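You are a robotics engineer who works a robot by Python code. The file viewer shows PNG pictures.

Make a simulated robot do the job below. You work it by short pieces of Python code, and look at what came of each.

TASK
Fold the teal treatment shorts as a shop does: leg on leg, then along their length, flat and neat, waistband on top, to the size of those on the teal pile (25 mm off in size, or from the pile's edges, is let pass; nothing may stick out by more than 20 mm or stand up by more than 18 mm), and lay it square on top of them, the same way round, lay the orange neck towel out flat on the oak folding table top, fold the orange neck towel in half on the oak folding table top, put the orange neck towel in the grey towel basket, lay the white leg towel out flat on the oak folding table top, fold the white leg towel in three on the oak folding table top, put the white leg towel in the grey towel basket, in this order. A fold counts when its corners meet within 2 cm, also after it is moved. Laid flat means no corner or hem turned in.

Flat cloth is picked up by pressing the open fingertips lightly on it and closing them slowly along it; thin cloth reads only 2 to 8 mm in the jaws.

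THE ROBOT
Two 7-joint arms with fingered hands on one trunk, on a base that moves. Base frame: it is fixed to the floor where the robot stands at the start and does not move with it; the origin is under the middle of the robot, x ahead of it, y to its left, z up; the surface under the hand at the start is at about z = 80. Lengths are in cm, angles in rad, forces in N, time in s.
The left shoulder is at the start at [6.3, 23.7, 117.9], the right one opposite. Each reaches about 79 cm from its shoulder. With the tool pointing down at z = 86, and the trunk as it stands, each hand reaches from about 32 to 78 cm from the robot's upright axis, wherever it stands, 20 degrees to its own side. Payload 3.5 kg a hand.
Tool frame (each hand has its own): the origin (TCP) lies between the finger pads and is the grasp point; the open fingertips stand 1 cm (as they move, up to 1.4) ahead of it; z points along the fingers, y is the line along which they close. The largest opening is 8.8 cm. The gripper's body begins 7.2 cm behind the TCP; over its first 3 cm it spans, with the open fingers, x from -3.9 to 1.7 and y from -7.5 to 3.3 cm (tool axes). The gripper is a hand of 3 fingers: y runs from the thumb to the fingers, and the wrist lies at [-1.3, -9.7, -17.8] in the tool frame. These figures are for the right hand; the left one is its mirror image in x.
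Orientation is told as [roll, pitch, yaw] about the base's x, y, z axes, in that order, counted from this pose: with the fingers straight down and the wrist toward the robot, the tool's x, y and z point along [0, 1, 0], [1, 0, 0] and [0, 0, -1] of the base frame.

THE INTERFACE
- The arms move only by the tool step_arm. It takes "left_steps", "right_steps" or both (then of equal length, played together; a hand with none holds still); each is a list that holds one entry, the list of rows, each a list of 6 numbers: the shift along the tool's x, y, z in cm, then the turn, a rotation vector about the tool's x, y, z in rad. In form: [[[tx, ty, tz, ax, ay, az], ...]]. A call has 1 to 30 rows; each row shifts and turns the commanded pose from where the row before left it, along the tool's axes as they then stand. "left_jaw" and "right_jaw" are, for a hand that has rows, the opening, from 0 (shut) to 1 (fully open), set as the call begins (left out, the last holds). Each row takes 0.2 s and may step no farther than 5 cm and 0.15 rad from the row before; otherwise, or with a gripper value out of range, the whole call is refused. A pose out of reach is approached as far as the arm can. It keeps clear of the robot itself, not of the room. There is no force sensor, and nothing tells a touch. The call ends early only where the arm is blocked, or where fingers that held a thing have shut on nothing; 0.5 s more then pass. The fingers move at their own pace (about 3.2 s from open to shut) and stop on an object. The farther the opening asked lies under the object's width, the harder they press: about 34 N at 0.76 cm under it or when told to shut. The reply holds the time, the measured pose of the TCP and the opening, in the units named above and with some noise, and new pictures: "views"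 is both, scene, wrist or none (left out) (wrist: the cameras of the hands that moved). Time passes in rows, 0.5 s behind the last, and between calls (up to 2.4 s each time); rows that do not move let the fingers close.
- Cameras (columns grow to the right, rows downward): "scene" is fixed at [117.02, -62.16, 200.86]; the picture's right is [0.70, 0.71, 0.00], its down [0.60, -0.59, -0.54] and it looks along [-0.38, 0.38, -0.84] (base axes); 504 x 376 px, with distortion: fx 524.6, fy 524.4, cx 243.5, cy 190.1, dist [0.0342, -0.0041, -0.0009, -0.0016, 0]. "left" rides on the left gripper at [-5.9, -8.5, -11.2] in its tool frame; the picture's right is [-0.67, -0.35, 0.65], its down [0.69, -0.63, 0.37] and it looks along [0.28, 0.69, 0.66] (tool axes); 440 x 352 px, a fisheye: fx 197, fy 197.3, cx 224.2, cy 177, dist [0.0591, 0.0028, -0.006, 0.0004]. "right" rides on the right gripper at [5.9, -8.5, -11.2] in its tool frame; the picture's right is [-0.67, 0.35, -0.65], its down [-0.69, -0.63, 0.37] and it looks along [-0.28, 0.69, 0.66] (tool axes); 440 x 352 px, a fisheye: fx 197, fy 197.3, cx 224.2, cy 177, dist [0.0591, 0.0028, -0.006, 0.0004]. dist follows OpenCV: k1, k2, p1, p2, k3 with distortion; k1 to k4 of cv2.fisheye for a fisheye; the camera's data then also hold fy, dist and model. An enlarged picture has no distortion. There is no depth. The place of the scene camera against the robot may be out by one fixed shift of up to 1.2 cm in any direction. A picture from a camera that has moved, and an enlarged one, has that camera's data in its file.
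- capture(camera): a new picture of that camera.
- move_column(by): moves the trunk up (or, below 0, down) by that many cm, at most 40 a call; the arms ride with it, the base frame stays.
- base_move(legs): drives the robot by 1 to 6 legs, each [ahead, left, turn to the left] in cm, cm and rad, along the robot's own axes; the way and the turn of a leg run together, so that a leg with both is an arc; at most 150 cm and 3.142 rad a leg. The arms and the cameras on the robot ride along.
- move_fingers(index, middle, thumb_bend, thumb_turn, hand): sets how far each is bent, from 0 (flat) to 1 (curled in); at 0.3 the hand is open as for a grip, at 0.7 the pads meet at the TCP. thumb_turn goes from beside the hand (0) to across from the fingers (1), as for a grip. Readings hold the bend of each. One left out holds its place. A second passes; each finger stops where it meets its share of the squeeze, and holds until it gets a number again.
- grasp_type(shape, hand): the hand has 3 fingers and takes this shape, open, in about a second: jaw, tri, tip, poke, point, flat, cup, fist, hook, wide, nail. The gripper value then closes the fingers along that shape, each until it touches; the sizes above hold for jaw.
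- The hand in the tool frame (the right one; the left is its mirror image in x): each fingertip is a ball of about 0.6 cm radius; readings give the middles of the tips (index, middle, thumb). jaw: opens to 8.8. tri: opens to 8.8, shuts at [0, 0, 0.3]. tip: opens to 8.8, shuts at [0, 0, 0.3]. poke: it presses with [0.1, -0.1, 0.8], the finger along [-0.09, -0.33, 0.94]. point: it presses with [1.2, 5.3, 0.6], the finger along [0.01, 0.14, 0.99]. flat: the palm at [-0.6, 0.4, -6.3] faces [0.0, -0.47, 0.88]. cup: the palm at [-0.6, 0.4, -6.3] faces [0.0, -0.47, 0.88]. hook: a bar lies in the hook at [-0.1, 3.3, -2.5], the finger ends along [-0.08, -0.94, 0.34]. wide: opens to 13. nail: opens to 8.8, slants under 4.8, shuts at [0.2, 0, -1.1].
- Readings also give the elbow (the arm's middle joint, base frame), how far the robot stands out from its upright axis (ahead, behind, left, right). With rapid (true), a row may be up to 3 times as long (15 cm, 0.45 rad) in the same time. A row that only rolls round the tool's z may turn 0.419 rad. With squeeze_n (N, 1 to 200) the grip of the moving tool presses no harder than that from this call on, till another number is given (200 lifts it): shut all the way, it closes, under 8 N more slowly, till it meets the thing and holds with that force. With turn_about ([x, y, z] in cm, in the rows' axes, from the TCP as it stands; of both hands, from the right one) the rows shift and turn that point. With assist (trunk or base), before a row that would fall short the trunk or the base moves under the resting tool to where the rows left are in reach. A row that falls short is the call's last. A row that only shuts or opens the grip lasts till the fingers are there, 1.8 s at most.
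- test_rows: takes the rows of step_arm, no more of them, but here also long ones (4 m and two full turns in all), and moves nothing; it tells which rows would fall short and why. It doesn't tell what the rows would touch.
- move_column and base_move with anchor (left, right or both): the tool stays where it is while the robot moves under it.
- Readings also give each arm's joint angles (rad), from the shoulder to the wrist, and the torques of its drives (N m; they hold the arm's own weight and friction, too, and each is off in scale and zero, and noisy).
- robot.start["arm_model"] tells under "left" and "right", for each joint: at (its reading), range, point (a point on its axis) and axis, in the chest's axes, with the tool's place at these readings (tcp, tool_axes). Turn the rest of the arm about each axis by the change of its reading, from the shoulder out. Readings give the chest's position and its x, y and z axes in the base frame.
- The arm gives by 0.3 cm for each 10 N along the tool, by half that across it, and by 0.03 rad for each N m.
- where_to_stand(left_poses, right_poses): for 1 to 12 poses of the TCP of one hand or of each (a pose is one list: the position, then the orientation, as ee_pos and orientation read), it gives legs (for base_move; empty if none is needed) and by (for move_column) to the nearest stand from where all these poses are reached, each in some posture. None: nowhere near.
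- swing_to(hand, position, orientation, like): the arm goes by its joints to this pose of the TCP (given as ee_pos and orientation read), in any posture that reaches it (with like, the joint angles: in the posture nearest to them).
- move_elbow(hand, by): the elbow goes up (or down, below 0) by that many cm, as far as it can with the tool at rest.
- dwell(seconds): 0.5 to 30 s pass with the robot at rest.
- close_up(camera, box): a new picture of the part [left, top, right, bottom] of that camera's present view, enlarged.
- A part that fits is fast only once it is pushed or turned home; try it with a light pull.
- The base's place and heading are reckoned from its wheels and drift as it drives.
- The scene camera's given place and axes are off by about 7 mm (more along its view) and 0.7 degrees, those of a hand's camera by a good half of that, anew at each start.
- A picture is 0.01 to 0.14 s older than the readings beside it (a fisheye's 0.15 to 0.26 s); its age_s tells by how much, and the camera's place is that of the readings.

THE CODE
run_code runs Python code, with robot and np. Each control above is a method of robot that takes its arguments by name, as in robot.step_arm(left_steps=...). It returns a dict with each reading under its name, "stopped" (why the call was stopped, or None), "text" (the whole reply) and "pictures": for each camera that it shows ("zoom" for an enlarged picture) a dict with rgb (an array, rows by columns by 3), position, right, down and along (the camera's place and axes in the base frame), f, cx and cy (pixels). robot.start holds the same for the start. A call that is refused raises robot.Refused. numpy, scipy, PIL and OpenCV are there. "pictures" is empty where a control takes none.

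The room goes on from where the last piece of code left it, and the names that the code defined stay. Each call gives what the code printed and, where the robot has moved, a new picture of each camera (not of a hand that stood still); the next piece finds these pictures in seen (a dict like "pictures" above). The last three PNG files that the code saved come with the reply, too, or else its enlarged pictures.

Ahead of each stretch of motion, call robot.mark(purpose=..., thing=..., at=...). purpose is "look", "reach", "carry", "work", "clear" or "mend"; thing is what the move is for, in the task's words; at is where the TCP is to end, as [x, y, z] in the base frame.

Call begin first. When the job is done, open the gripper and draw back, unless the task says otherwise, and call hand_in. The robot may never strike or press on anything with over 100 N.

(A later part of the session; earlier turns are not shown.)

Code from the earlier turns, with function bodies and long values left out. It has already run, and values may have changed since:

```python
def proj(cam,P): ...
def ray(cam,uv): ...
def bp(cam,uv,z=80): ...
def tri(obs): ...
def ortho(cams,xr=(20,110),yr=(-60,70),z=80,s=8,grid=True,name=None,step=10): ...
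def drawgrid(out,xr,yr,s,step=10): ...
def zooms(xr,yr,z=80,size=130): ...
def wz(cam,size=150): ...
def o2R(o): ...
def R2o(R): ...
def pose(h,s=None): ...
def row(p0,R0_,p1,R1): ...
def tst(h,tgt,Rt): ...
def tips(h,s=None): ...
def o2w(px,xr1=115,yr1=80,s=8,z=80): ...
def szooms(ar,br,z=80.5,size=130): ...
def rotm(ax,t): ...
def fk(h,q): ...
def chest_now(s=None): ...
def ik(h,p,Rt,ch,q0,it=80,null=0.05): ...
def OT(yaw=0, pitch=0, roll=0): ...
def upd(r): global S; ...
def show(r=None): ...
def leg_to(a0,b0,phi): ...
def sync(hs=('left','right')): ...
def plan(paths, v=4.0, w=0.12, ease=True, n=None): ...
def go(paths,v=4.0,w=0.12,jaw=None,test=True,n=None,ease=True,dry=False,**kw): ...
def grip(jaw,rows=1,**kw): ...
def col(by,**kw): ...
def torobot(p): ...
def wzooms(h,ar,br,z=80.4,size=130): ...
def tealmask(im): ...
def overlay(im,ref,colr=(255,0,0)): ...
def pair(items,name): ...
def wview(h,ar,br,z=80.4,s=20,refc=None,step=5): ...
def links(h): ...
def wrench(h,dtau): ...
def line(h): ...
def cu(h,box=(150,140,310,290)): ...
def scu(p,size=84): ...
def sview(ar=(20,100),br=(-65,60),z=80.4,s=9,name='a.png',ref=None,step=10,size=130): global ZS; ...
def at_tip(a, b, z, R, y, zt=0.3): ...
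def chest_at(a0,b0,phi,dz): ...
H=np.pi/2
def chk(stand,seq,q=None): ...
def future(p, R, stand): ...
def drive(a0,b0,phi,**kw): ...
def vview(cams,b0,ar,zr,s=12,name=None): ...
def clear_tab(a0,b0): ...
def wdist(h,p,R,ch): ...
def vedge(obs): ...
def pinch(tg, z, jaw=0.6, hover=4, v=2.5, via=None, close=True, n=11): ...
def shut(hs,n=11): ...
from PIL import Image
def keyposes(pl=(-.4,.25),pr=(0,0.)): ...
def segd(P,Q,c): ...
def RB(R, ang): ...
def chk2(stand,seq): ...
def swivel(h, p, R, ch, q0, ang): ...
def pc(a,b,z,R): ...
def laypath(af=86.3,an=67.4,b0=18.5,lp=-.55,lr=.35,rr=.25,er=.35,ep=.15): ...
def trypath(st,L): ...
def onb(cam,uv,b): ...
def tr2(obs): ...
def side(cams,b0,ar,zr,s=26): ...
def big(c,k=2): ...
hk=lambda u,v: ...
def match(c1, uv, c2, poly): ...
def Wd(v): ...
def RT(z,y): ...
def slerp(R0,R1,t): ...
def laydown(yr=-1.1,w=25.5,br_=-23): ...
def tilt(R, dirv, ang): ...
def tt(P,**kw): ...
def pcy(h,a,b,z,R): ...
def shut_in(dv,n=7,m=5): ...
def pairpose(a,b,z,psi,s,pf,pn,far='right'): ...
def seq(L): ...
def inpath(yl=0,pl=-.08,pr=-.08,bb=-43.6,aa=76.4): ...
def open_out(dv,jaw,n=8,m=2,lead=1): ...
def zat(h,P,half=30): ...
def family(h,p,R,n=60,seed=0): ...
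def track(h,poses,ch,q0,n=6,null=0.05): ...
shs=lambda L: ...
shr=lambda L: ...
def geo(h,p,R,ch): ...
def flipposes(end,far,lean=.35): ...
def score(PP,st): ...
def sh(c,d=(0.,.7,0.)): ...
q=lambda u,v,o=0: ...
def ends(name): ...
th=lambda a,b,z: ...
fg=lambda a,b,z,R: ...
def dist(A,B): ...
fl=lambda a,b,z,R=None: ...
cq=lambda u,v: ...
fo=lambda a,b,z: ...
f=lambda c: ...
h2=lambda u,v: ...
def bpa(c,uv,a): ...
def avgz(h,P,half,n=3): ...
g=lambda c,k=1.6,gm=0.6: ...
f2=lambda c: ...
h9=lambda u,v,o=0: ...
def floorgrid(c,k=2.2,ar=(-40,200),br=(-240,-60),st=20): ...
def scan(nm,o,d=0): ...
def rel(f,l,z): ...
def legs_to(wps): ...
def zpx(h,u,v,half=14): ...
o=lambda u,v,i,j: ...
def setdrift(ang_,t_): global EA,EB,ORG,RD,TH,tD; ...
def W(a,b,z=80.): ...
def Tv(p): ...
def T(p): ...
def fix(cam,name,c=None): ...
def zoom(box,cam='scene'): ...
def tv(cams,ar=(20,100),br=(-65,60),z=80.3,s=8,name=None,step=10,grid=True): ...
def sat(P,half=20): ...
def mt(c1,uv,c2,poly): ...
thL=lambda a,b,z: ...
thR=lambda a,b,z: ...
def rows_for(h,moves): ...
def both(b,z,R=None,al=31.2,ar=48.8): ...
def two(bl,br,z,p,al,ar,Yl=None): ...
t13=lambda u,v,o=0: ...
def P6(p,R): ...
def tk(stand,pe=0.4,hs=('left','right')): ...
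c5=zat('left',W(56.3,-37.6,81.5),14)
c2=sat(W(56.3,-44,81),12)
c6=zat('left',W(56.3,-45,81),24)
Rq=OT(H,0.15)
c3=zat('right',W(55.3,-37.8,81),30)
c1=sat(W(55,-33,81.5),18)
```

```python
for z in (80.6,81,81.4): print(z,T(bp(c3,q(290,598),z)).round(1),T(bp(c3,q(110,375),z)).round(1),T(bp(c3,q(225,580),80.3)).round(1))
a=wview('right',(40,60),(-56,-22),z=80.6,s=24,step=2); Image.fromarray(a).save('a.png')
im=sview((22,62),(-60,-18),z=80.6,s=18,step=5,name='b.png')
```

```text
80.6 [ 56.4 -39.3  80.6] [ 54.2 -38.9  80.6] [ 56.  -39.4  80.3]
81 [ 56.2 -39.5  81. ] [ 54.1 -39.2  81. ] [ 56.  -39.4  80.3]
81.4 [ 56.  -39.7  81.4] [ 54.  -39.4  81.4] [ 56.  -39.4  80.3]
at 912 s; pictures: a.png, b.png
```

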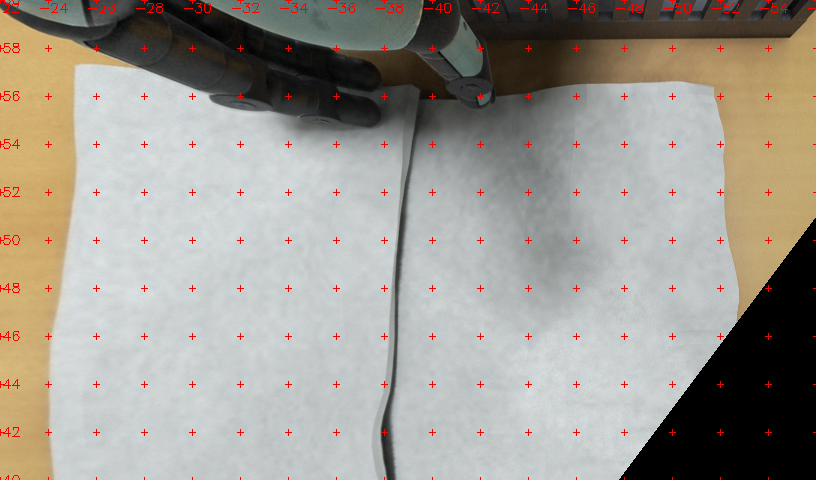

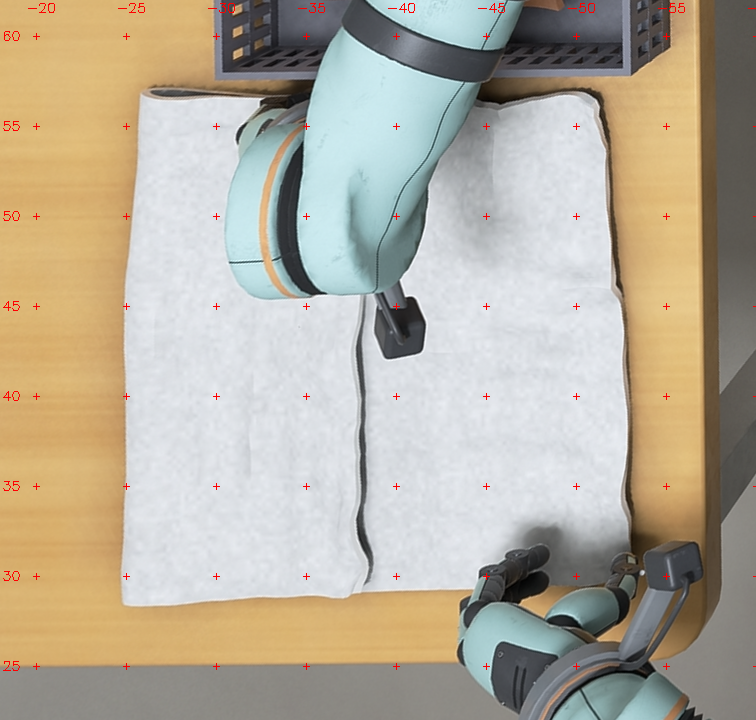

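```python
robot.mark(purpose='reach',thing='white leg towel',at=W(43,-50.7,81).tolist())
R0h=OT(H,0)
r=go({'right':[(W(55.5,-40.5,84.2),Rq),(W(54.4,-49.5,84.3),R0h),(W(54.2,-50.15,82.3),R0h)],
      'left':[(W(32.1,-51.6,84.2),R0h),(W(32.1,-51.5,83.6),R0h),(W(32.1,-51.3,82.3),R0h)]},v=3.0)
show(); print([T(p).round(1) for p in tips('left')],[T(p).round(1) for p in tips('right')])
c3=zat('right',W(54.3,-51.3,80.6),45); c4=zat('left',W(32,-52.3,80.6),45)
pair([g(c4,1.6,1),g(c3,1.6,1)],'b.png')
a=wview('left',(25,60),(-58,-20),z=80.4,s=18); b=wview('right',(25,60),(-58,-20),z=80.4,s=18)
pair([a,b],'c.png')
```

```text
left T [ 32.05 -51.4   82.41] rpy [0.004 0.    1.576] w 3.34 q [1.31, 0.85, -1.4, 2.29, 1.18, -1.93, 2.38] elb [  2. -60. 104.]
right T [ 54.2  -50.26  82.51] rpy [-0.002  0.     1.573] w 3.34 q [0.91, 0.91, -0.99, 2.33, 1.12, -2.0, 2.06] elb [ 84. -66.  98.]
t 913.2 base [ 41.1 -93.8] 90.7 chest [69.46, -70.0, 111.05] pitch 0.189 travel [-19.0, 26.4] stopped None
[array([ 32.6, -49.1,  82.1]), array([ 31.1, -49.1,  82.1]), array([ 32.1, -53.7,  82.2])] [array([ 53.7, -48. ,  82.2]), array([ 55.1, -48.1,  82.3]), array([ 54.2, -52.7,  82.2])]
at 913 s; pictures: scene, right, left, b.png, c.png
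```

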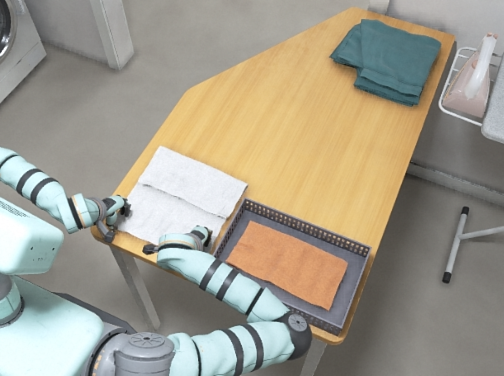

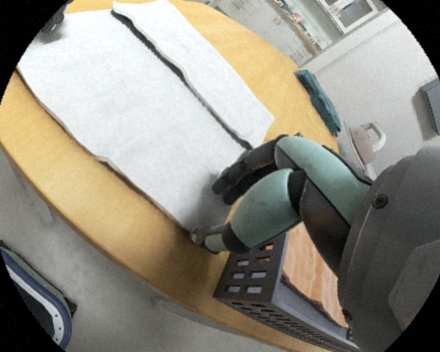

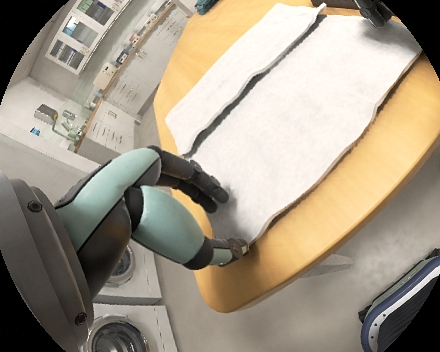

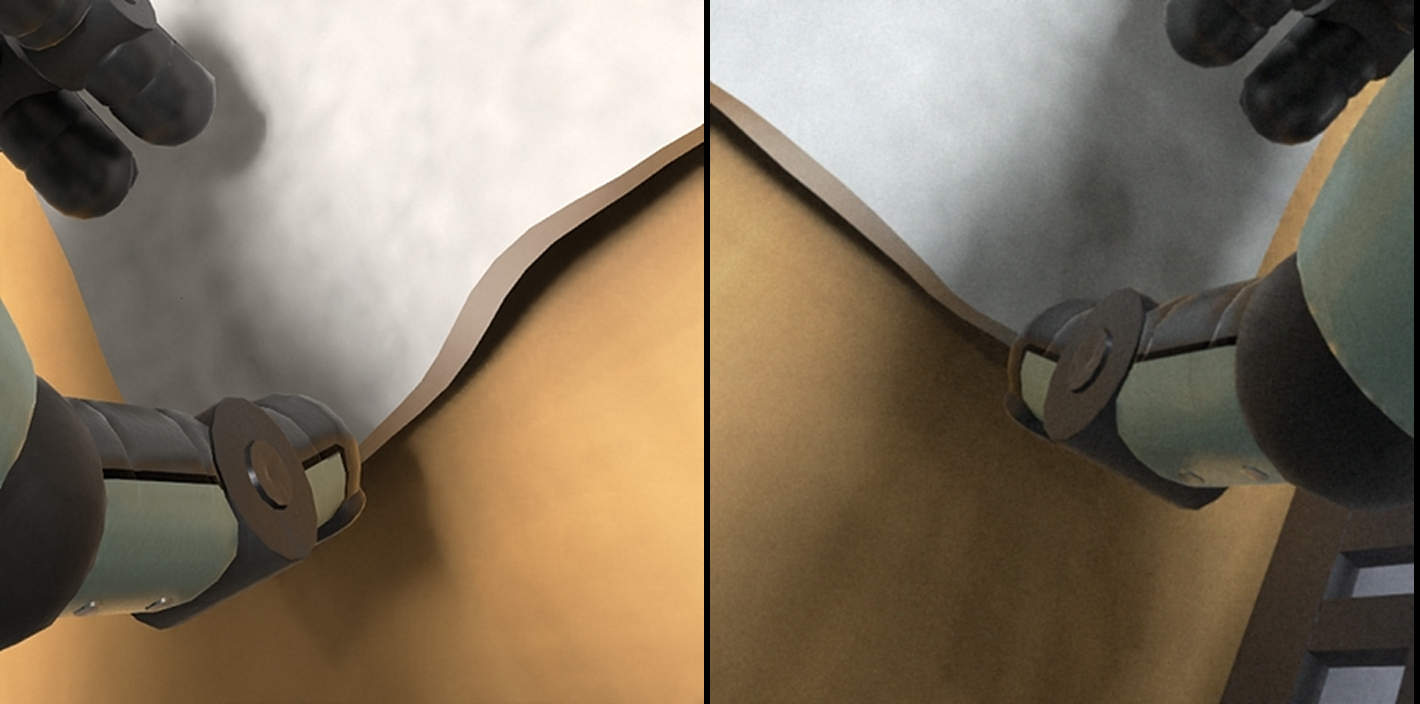

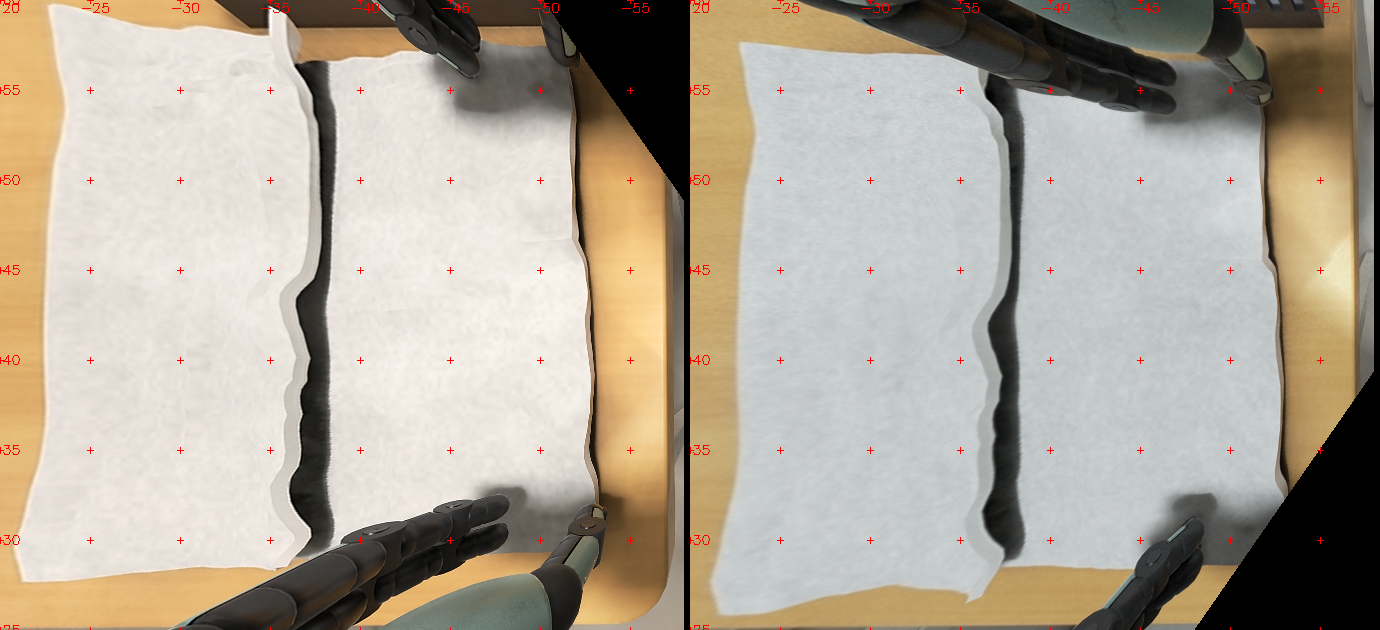

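```python
c1=sat(W(56.3,-38,81.5),8); c5=zat('left',W(56.3,-38,81.5),14); c6=sat(W(29.3,-38,81.2),8); c7=zat('right',W(29.3,-38,81.5),14)
pair([g(c1,1.3,1),g(c5,1.3,1.5)],'a.png'); pair([g(c6,1.3,1),g(c7,1.3,1.5)],'b.png')
```

```text
at 913 s; pictures: a.png, b.png
```

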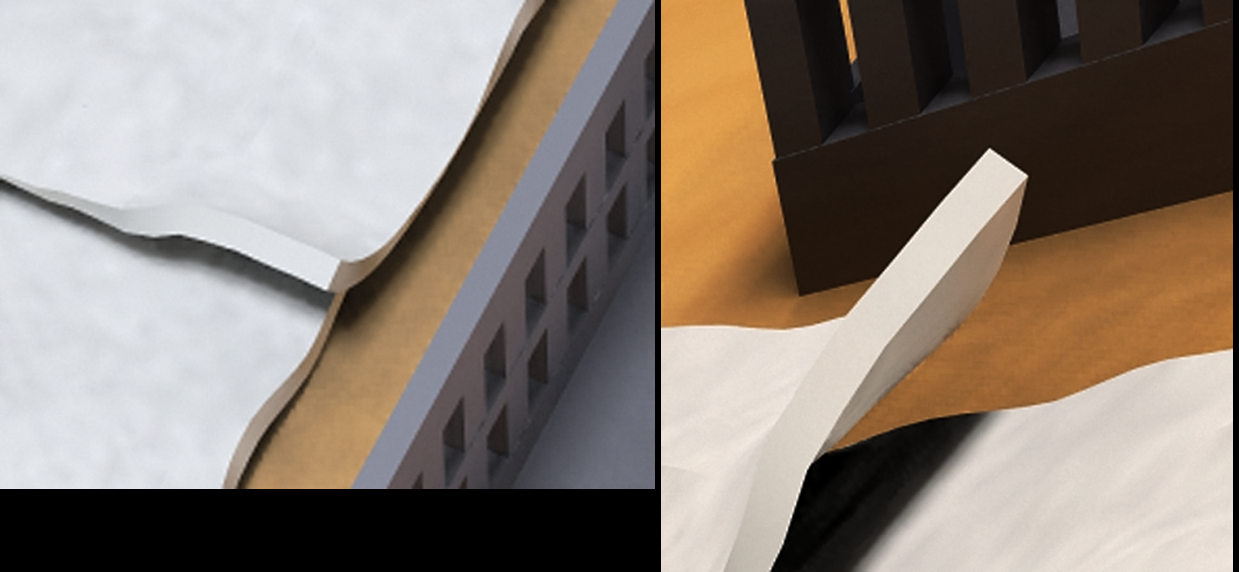

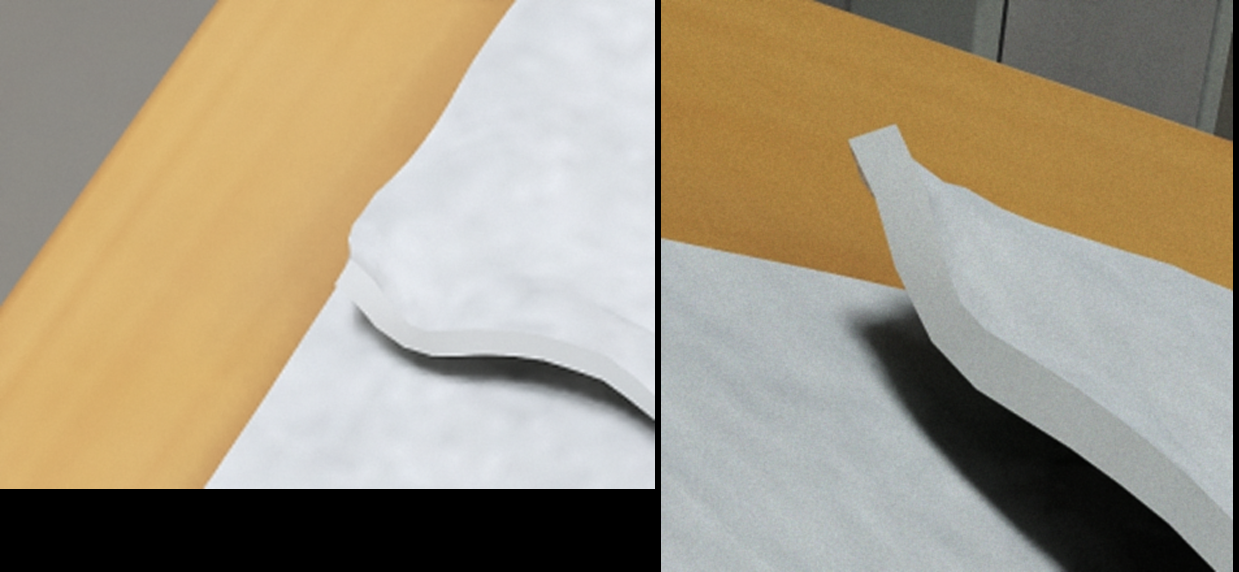

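```python
print('far',tr2([(c1,t13(337,277)),(c5,t13(1008,162,661))]))
print('near',tr2([(c6,t13(344,272)),(c7,t13(873,133,661))]))
print('near2',tr2([(c6,t13(425,342)),(c7,t13(985,360,661))]))
```

```text
far (array([ 56.6, -38.7,  82.2]), (array([0.04, 0.04]),))
near (array([ 29.8, -38.8,  82.2]), (array([0.17, 0.17]),))
near2 (array([ 31.1, -39. ,  81.7]), (array([0.14, 0.14]),))
at 913 s; pictures: none, as the robot has not moved
```

```python
robot.mark(purpose='reach',thing='white leg towel',at=W(43,-49.4,81).tolist())
r=go({'right':[(W(54.2,-50.1,80.95),R0h)],'left':[(W(32.1,-51.25,80.95),R0h)]},n=3,test=False)
for h in ('left','right'): print(line(h))
shut_in({'left':(0,1.4,0),'right':(0,1.4,0)},n=7,m=4)
c3=zat('right',W(54.3,-49,81.5),50); c4=zat('left',W(32,-50,81.5),50)
pair([g(c4,1.6,.8),g(c3,1.6,.8)],'b.png')
im=sview((22,62),(-60,-18),z=80.6,s=18,step=5,name='a.png')
```

```text
l z 81.25 dz 0.30 a 32.11 b -51.31 tq [9.03, 3.36, 3.79, 2.3, -0.02, -0.1, 0.12] tipz [80.91 80.92 81.04]
r z 81.23 dz 0.28 a 54.17 b -50.20 tq [8.38, 4.6, 4.13, 1.59, -0.06, 0.07, -0.02] tipz [80.94 81.01 80.93]
l z 81.27 dz 0.32 a 32.06 b -49.95 tq [9.56, 3.52, 3.77, 1.49, -0.16, -0.24, 0.16] tipz [80.98 80.86 80.94] 0.0 [[-0.43, 0.0, 0.29], [0.89, 0.36, 0.41], [-0.01, -1.1, 0.33]]
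r z 81.27 dz 0.32 a 54.16 b -48.80 tq [8.64, 5.25, 3.81, 1.99, 0.1, -0.01, 0.01] tipz [80.99 80.93 80.9 ] 0.0 [[0.5, 0.17, 0.28], [-0.9, 0.24, 0.34], [0.02, -0.79, 0.37]]
at 917 s; pictures: scene, right, left, b.png, a.png
```

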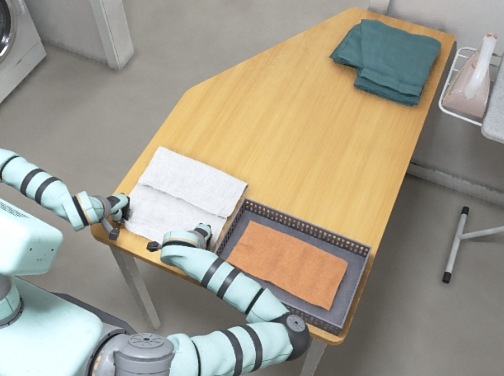

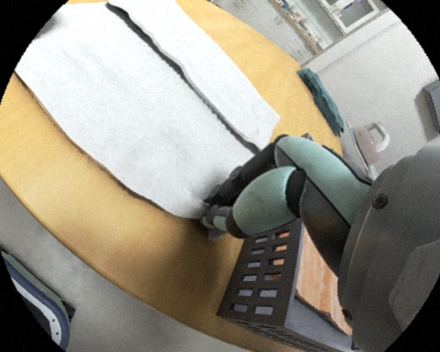

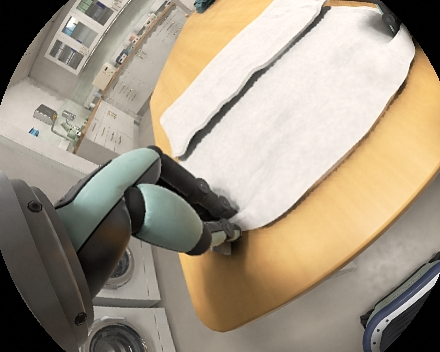

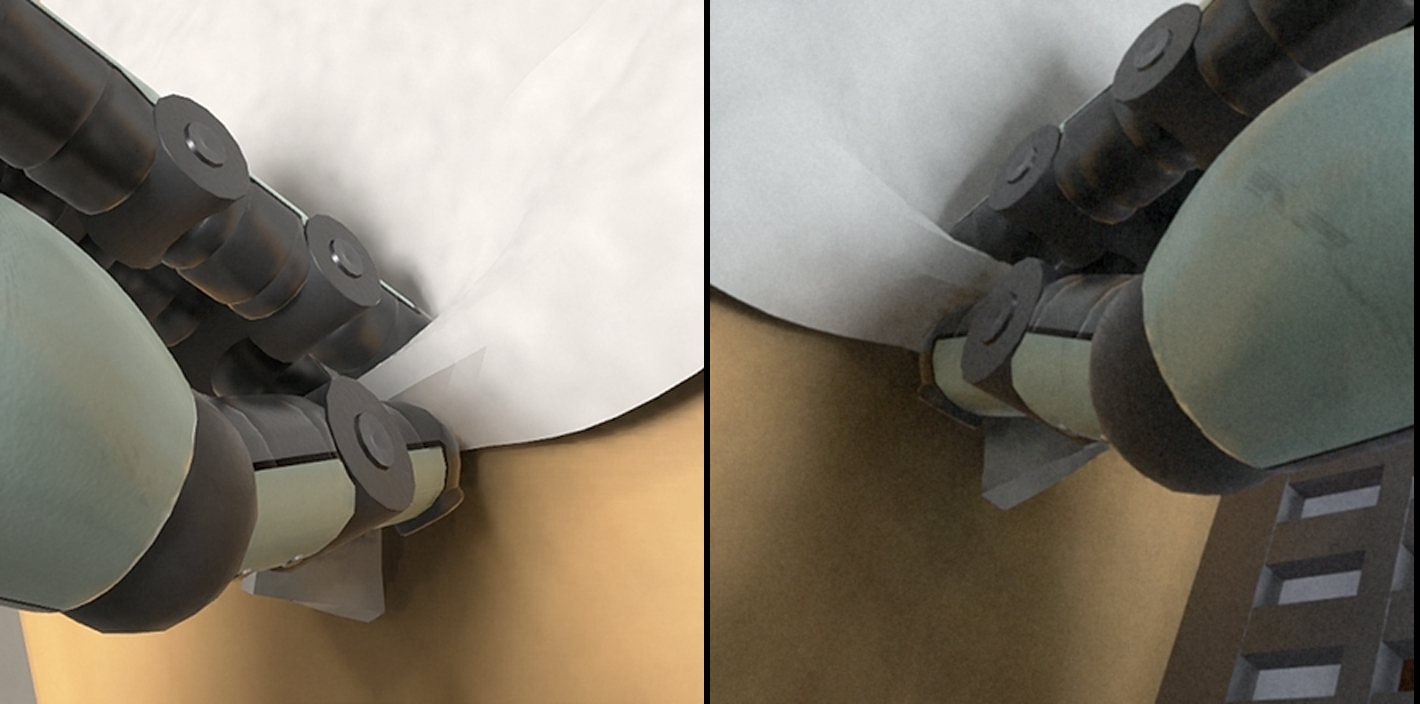

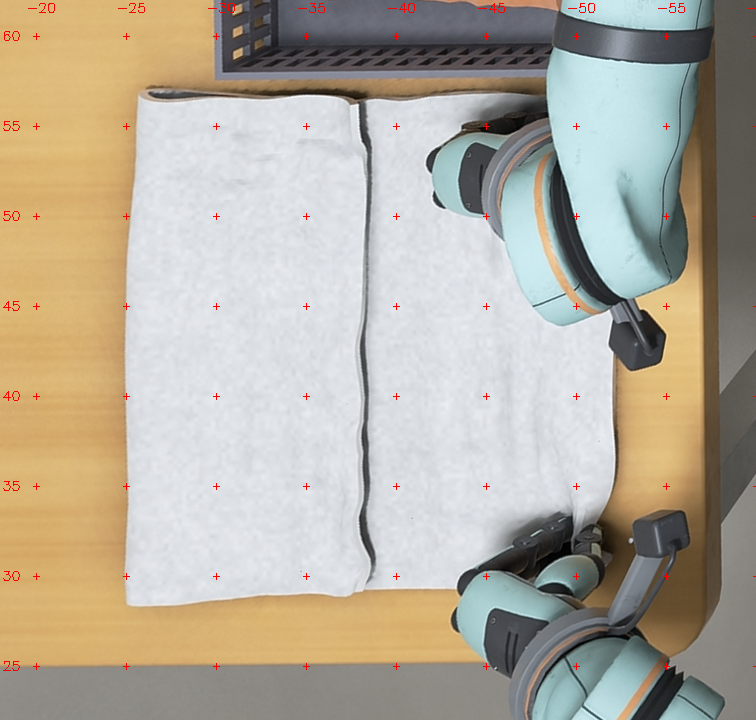

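```python
robot.mark(purpose='work',thing='white leg towel',at=W(43,-30.5,85).tolist())
def arc(db,z,p,al,ar): 
    R=OT(H,p); return {'left':(W(al,-39.4+db,z),R),'right':(W(ar,-39.9+db,z),R)}
A1=arc(-9.6,84.3,0.0,32.0,54.25); A1['right']=(W(54.25,-48.8,84.3),OT(H,0))
r=go(seq([A1,arc(-5.8,88.3,0.08,31.7,54.3),arc(0,90.0,0.18,31.5,54.35),arc(5,88.9,0.28,31.4,54.35),arc(8.0,86.0,0.35,31.4,54.35)]),v=1.8)
show()
im=sview((22,62),(-60,-18),z=80.8,s=18,step=5,name='a.png')
L=robot.capture(camera='left')['pictures']['left']; Rr=robot.capture(camera='right')['pictures']['right']
pair([g(L,1.8,1),g(Rr,1.8,1)],'b.png')
c=sat(W(43,-35,82),55); Image.fromarray(big(c,1.8)).save('c.png')
```

```text
left T [ 31.36 -31.53  86.13] rpy [0.005 0.349 1.573] w 0.0 q [1.5, 0.61, -1.18, 1.18, 1.67, -1.62, 1.36] elb [ 10. -56. 108.]
right T [ 54.3  -31.99  86.18] rpy [0.002 0.347 1.573] w 0.0 q [1.29, 0.64, -0.83, 1.3, 1.55, -1.84, 1.36] elb [ 74. -57. 103.]
t 921.4 base [ 41.1 -93.8] 90.7 chest [69.42, -69.93, 111.15] pitch 0.189 travel [-19.0, 26.4] stopped None
at 921 s; pictures: scene, right, left, a.png, b.png, c.png
```

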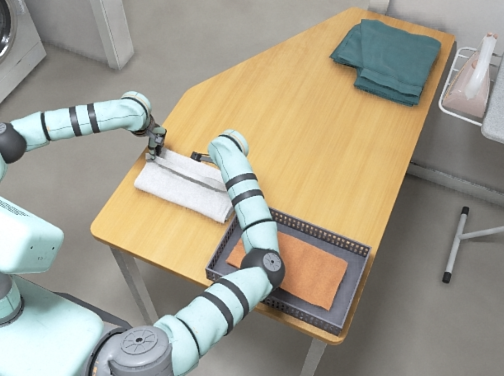

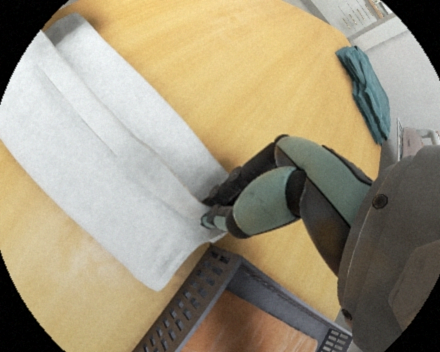

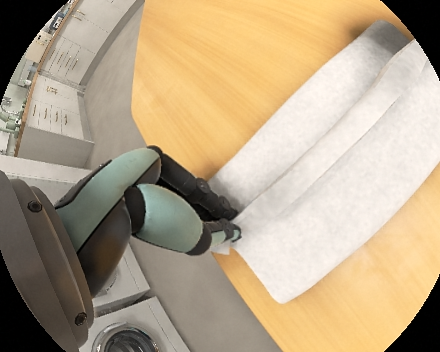

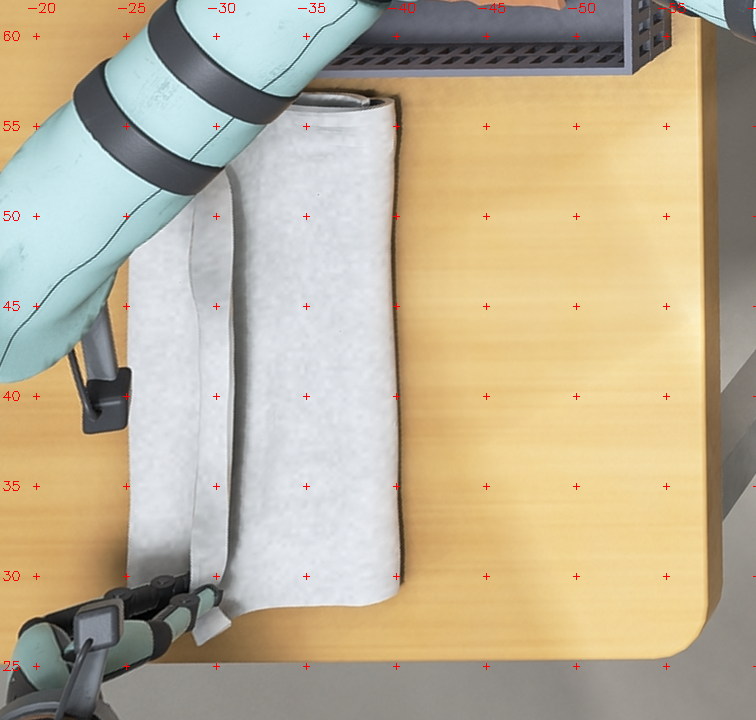

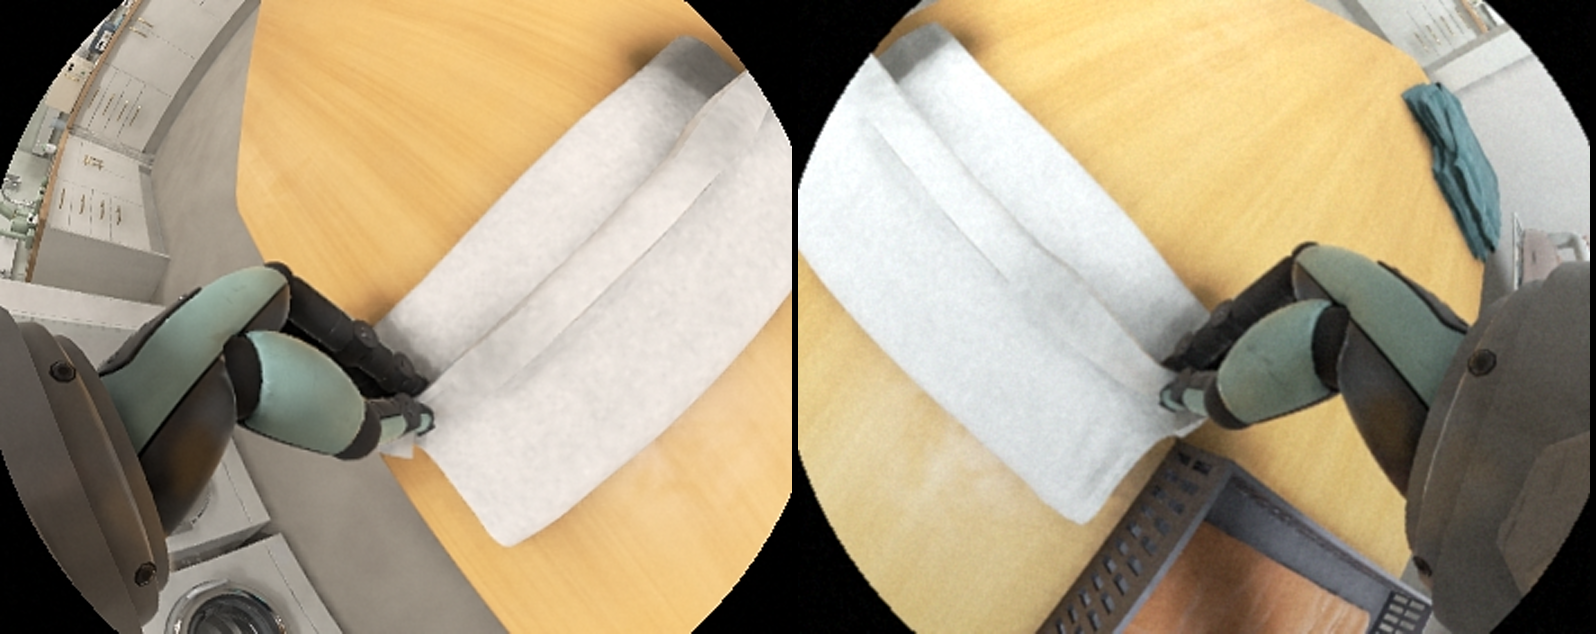

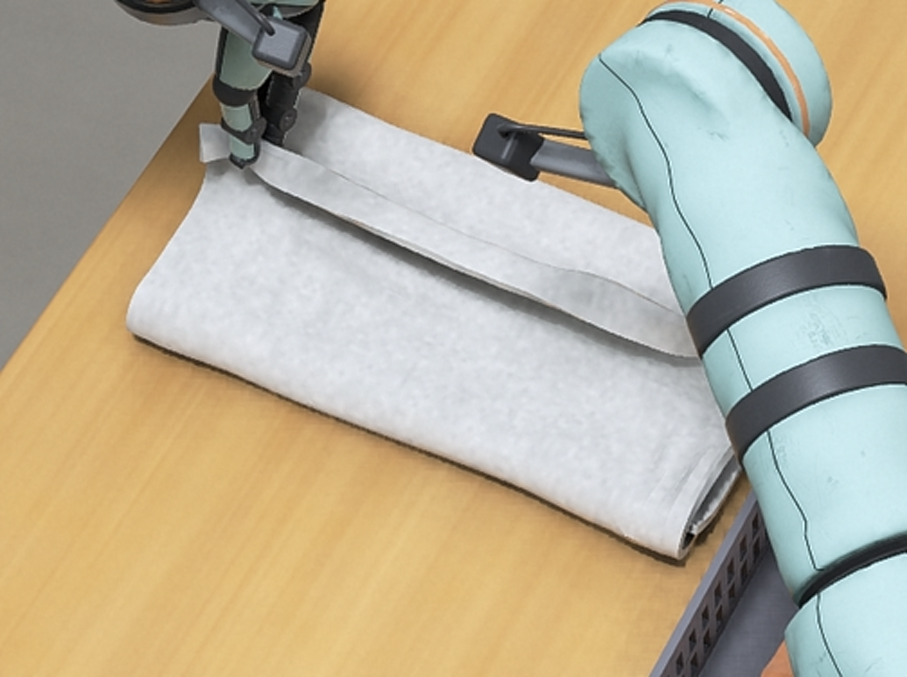

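```python
c1=sat(W(56.3,-37,81.5),11); c3=zat('right',W(55.5,-35,83),50); c4=zat('left',W(30,-35,83),50)
Image.fromarray(g(c1,2.2,.8)).save('a.png'); pair([g(c4,1.6,1.3),g(c3,1.6,1.1)],'b.png')
a=wview('left',(25,60),(-46,-20),z=81.2,s=20); b=wview('right',(25,60),(-46,-20),z=81.2,s=20)
pair([a,b],'c.png')
```

```text
at 921 s; pictures: a.png, b.png, c.png
```

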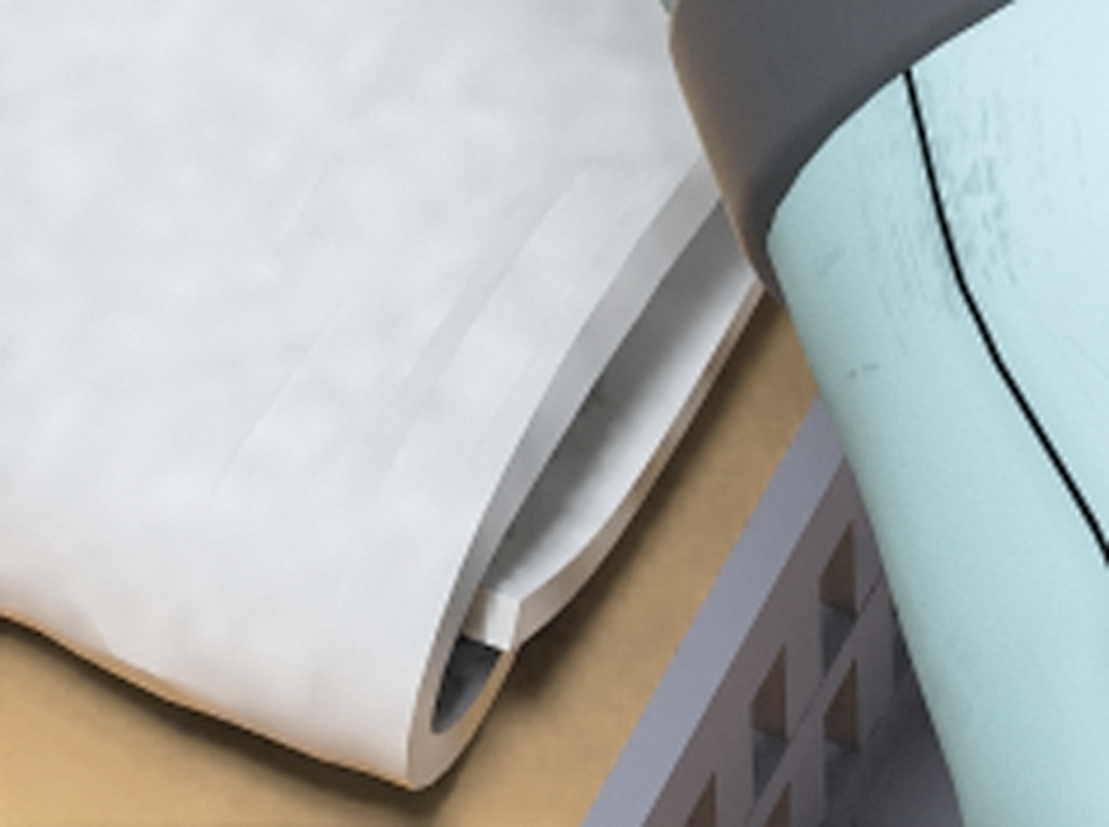

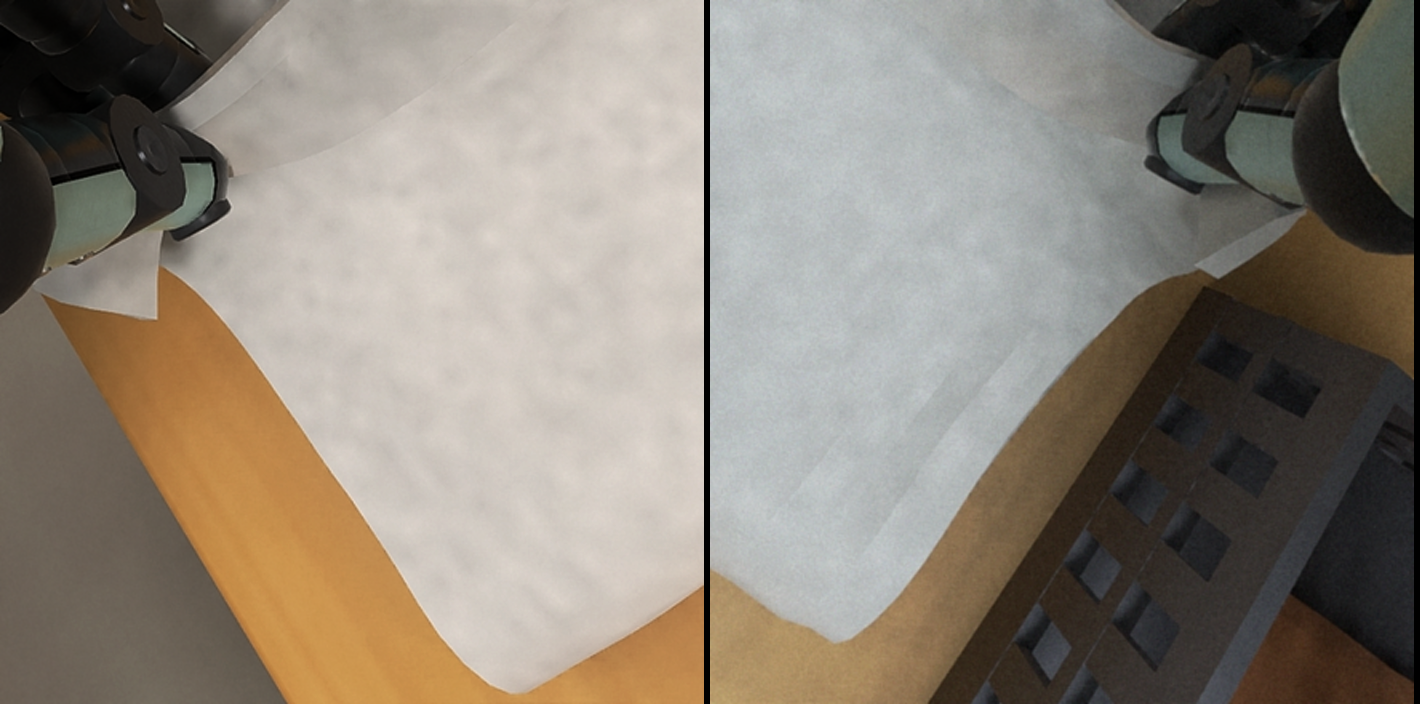

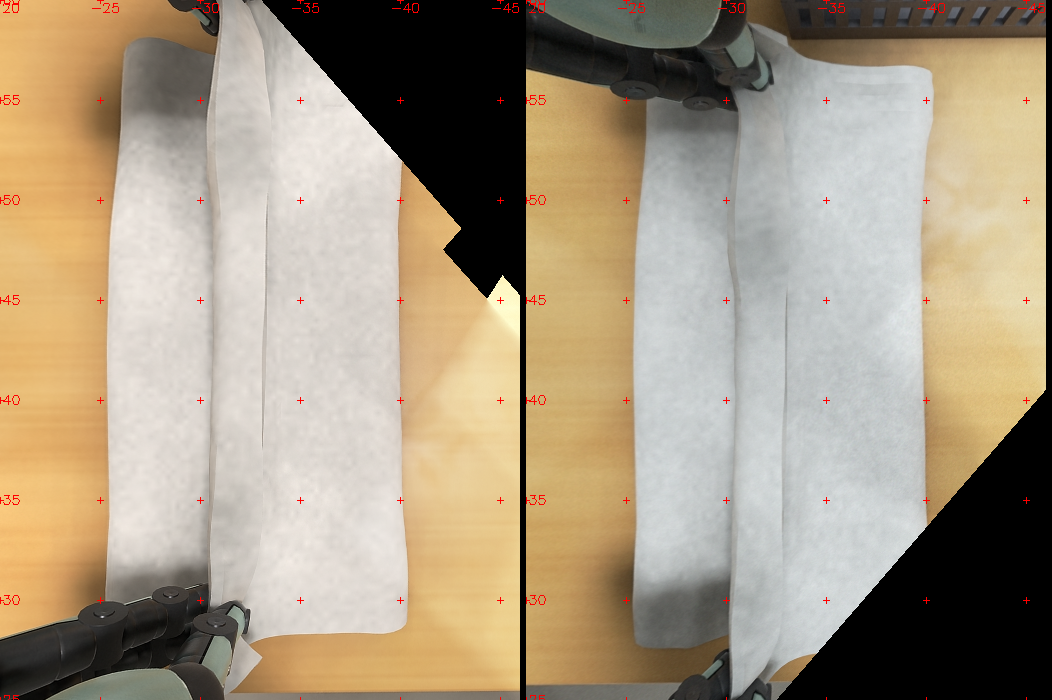

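```python
Re=OT(H,0.35)
r=go({'left':[(W(31.4,-28.85,84.1),Re)],'right':[(W(54.45,-29.35,84.1),Re)]},n=5)
im1=sview((22,62),(-46,-18),z=80.8,s=18,step=5,name=None)
robot.mark(purpose='clear',thing='white leg towel',at=W(43,-27,84.4).tolist())
open_out({'left':(0,2.0,0.2),'right':(0,2.0,0.2)},0.6,n=8,m=2,lead=1)
im=sview((22,62),(-46,-18),z=80.8,s=18,step=5,name=None); pair([im1,im],'a.png')
L=robot.capture(camera='left')['pictures']['left']; Rr=robot.capture(camera='right')['pictures']['right']
pair([g(L,1.8,1),g(Rr,1.8,1)],'b.png')
c=sat(W(43,-32,82),55); Image.fromarray(big(c,1.8)).save('c.png')
```

```text
l z 84.48 dz 0.18 a 31.32 b -26.99 tq [15.68, 4.11, 4.22, 1.38, -0.13, -0.09, 0.11] tipz [83.02 83.06 85.38] 5.21 [array([ 31.8, -24.1,  83. ]), array([ 30.4, -24. ,  83.1]), array([ 31.3, -30.1,  85.4])]
r z 84.47 dz 0.17 a 54.43 b -27.40 tq [17.05, 5.62, 4.61, 2.39, -0.05, 0.1, 0.0] tipz [83.05 83.09 85.43] 5.24 [array([ 53.9, -24.4,  83.1]), array([ 55.4, -24.6,  83.1]), array([ 54.4, -30.6,  85.4])]
at 927 s; pictures: scene, right, left, a.png, b.png, c.png
```

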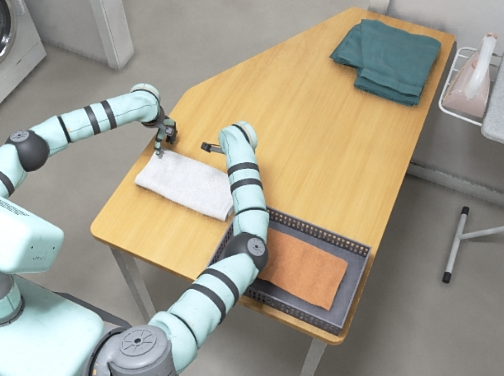

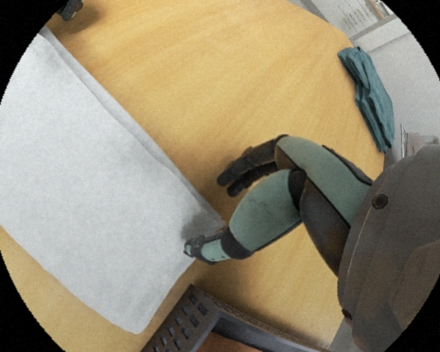

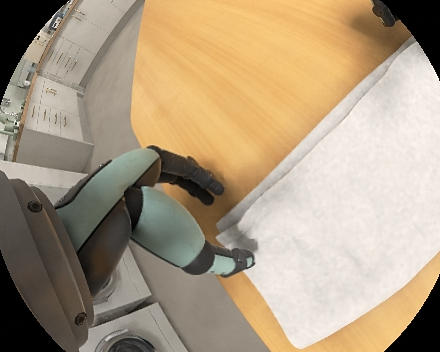

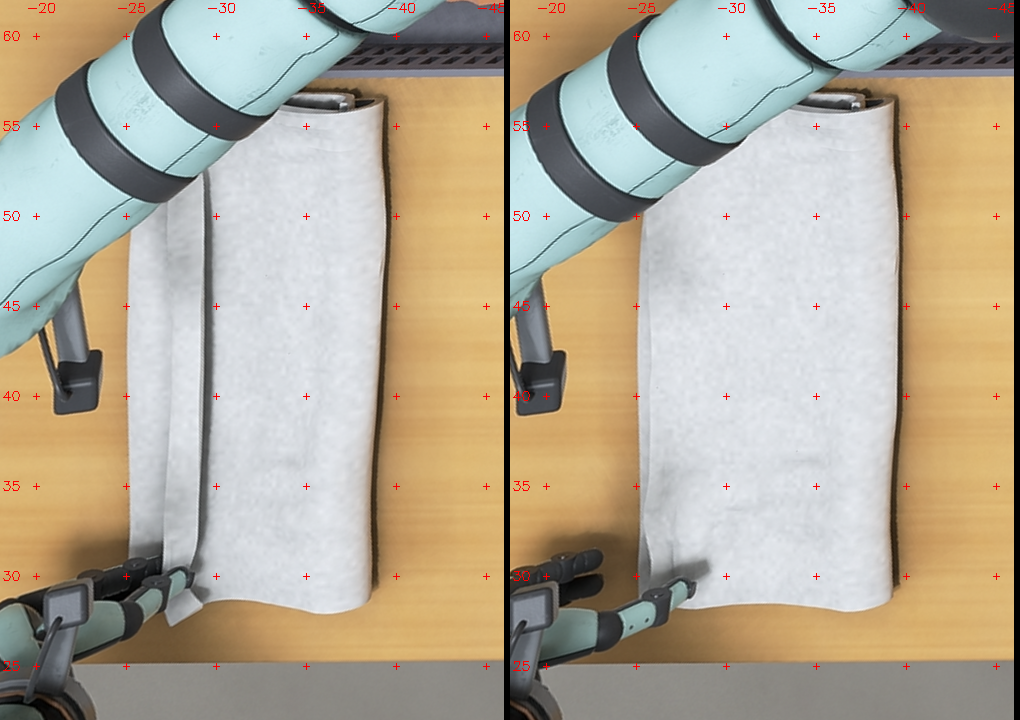

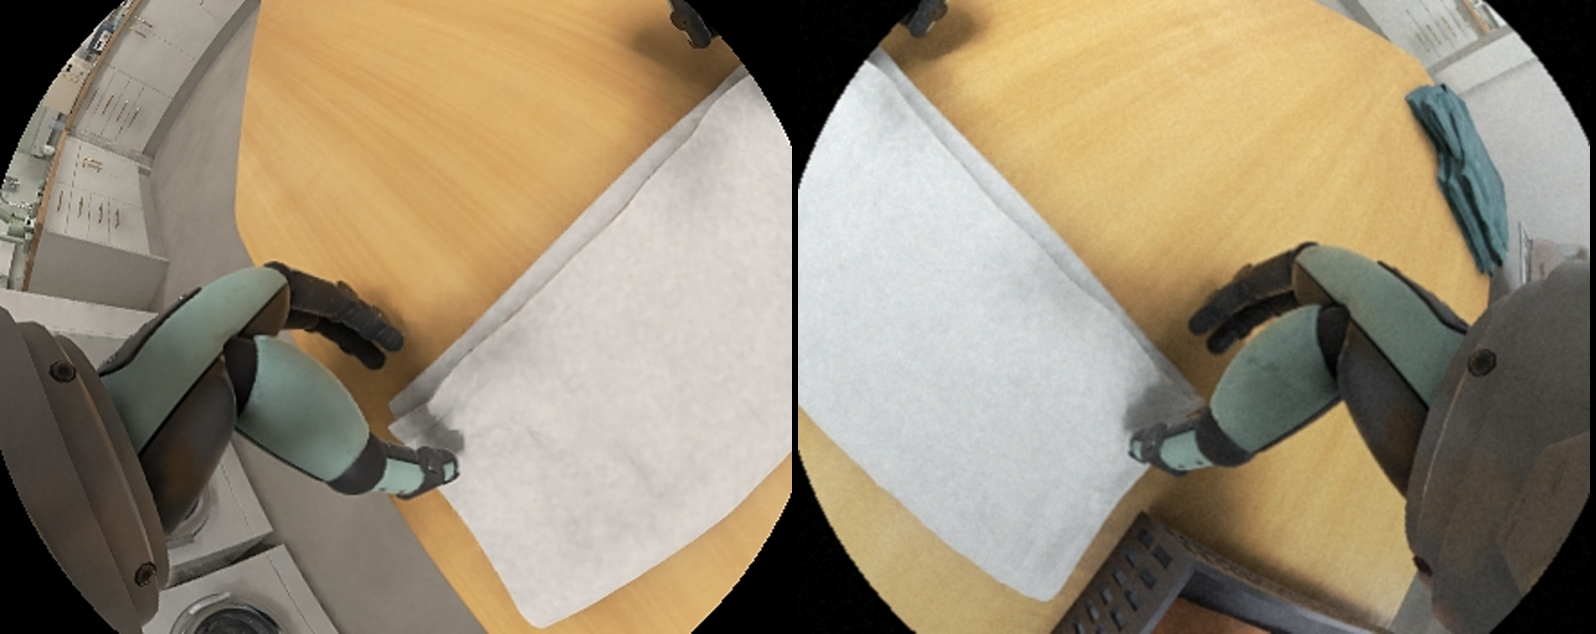

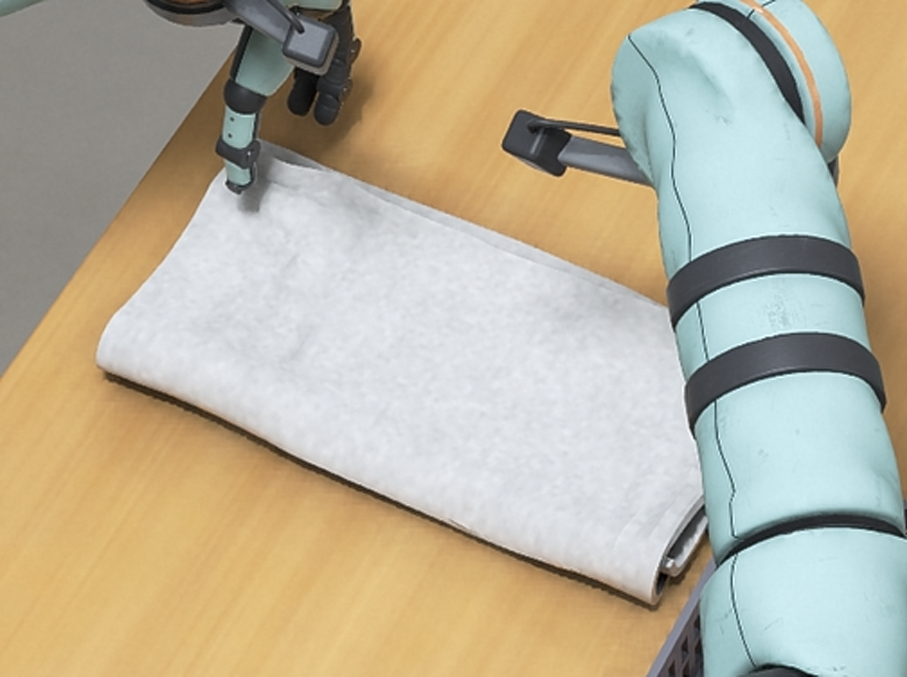

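```python
a=wview('left',(25,60),(-42,-22),z=82,s=24,step=2); b=wview('right',(25,60),(-42,-22),z=82,s=24,step=2)
pair([a,b],'c.png')
c4=zat('left',W(29.5,-26.3,82),28); c3=zat('right',W(55.8,-27,82),28); c6=sat(W(29.5,-26.3,82),8)
pair([g(c4,1.3,1),g(c6,1.3,1),g(c3,1.3,.8)],'b.png')
c1=sat(W(56.3,-37,81.5),9); Image.fromarray(g(c1,2,.8)).save('a.png')
```

```text
at 927 s; pictures: c.png, b.png, a.png
```

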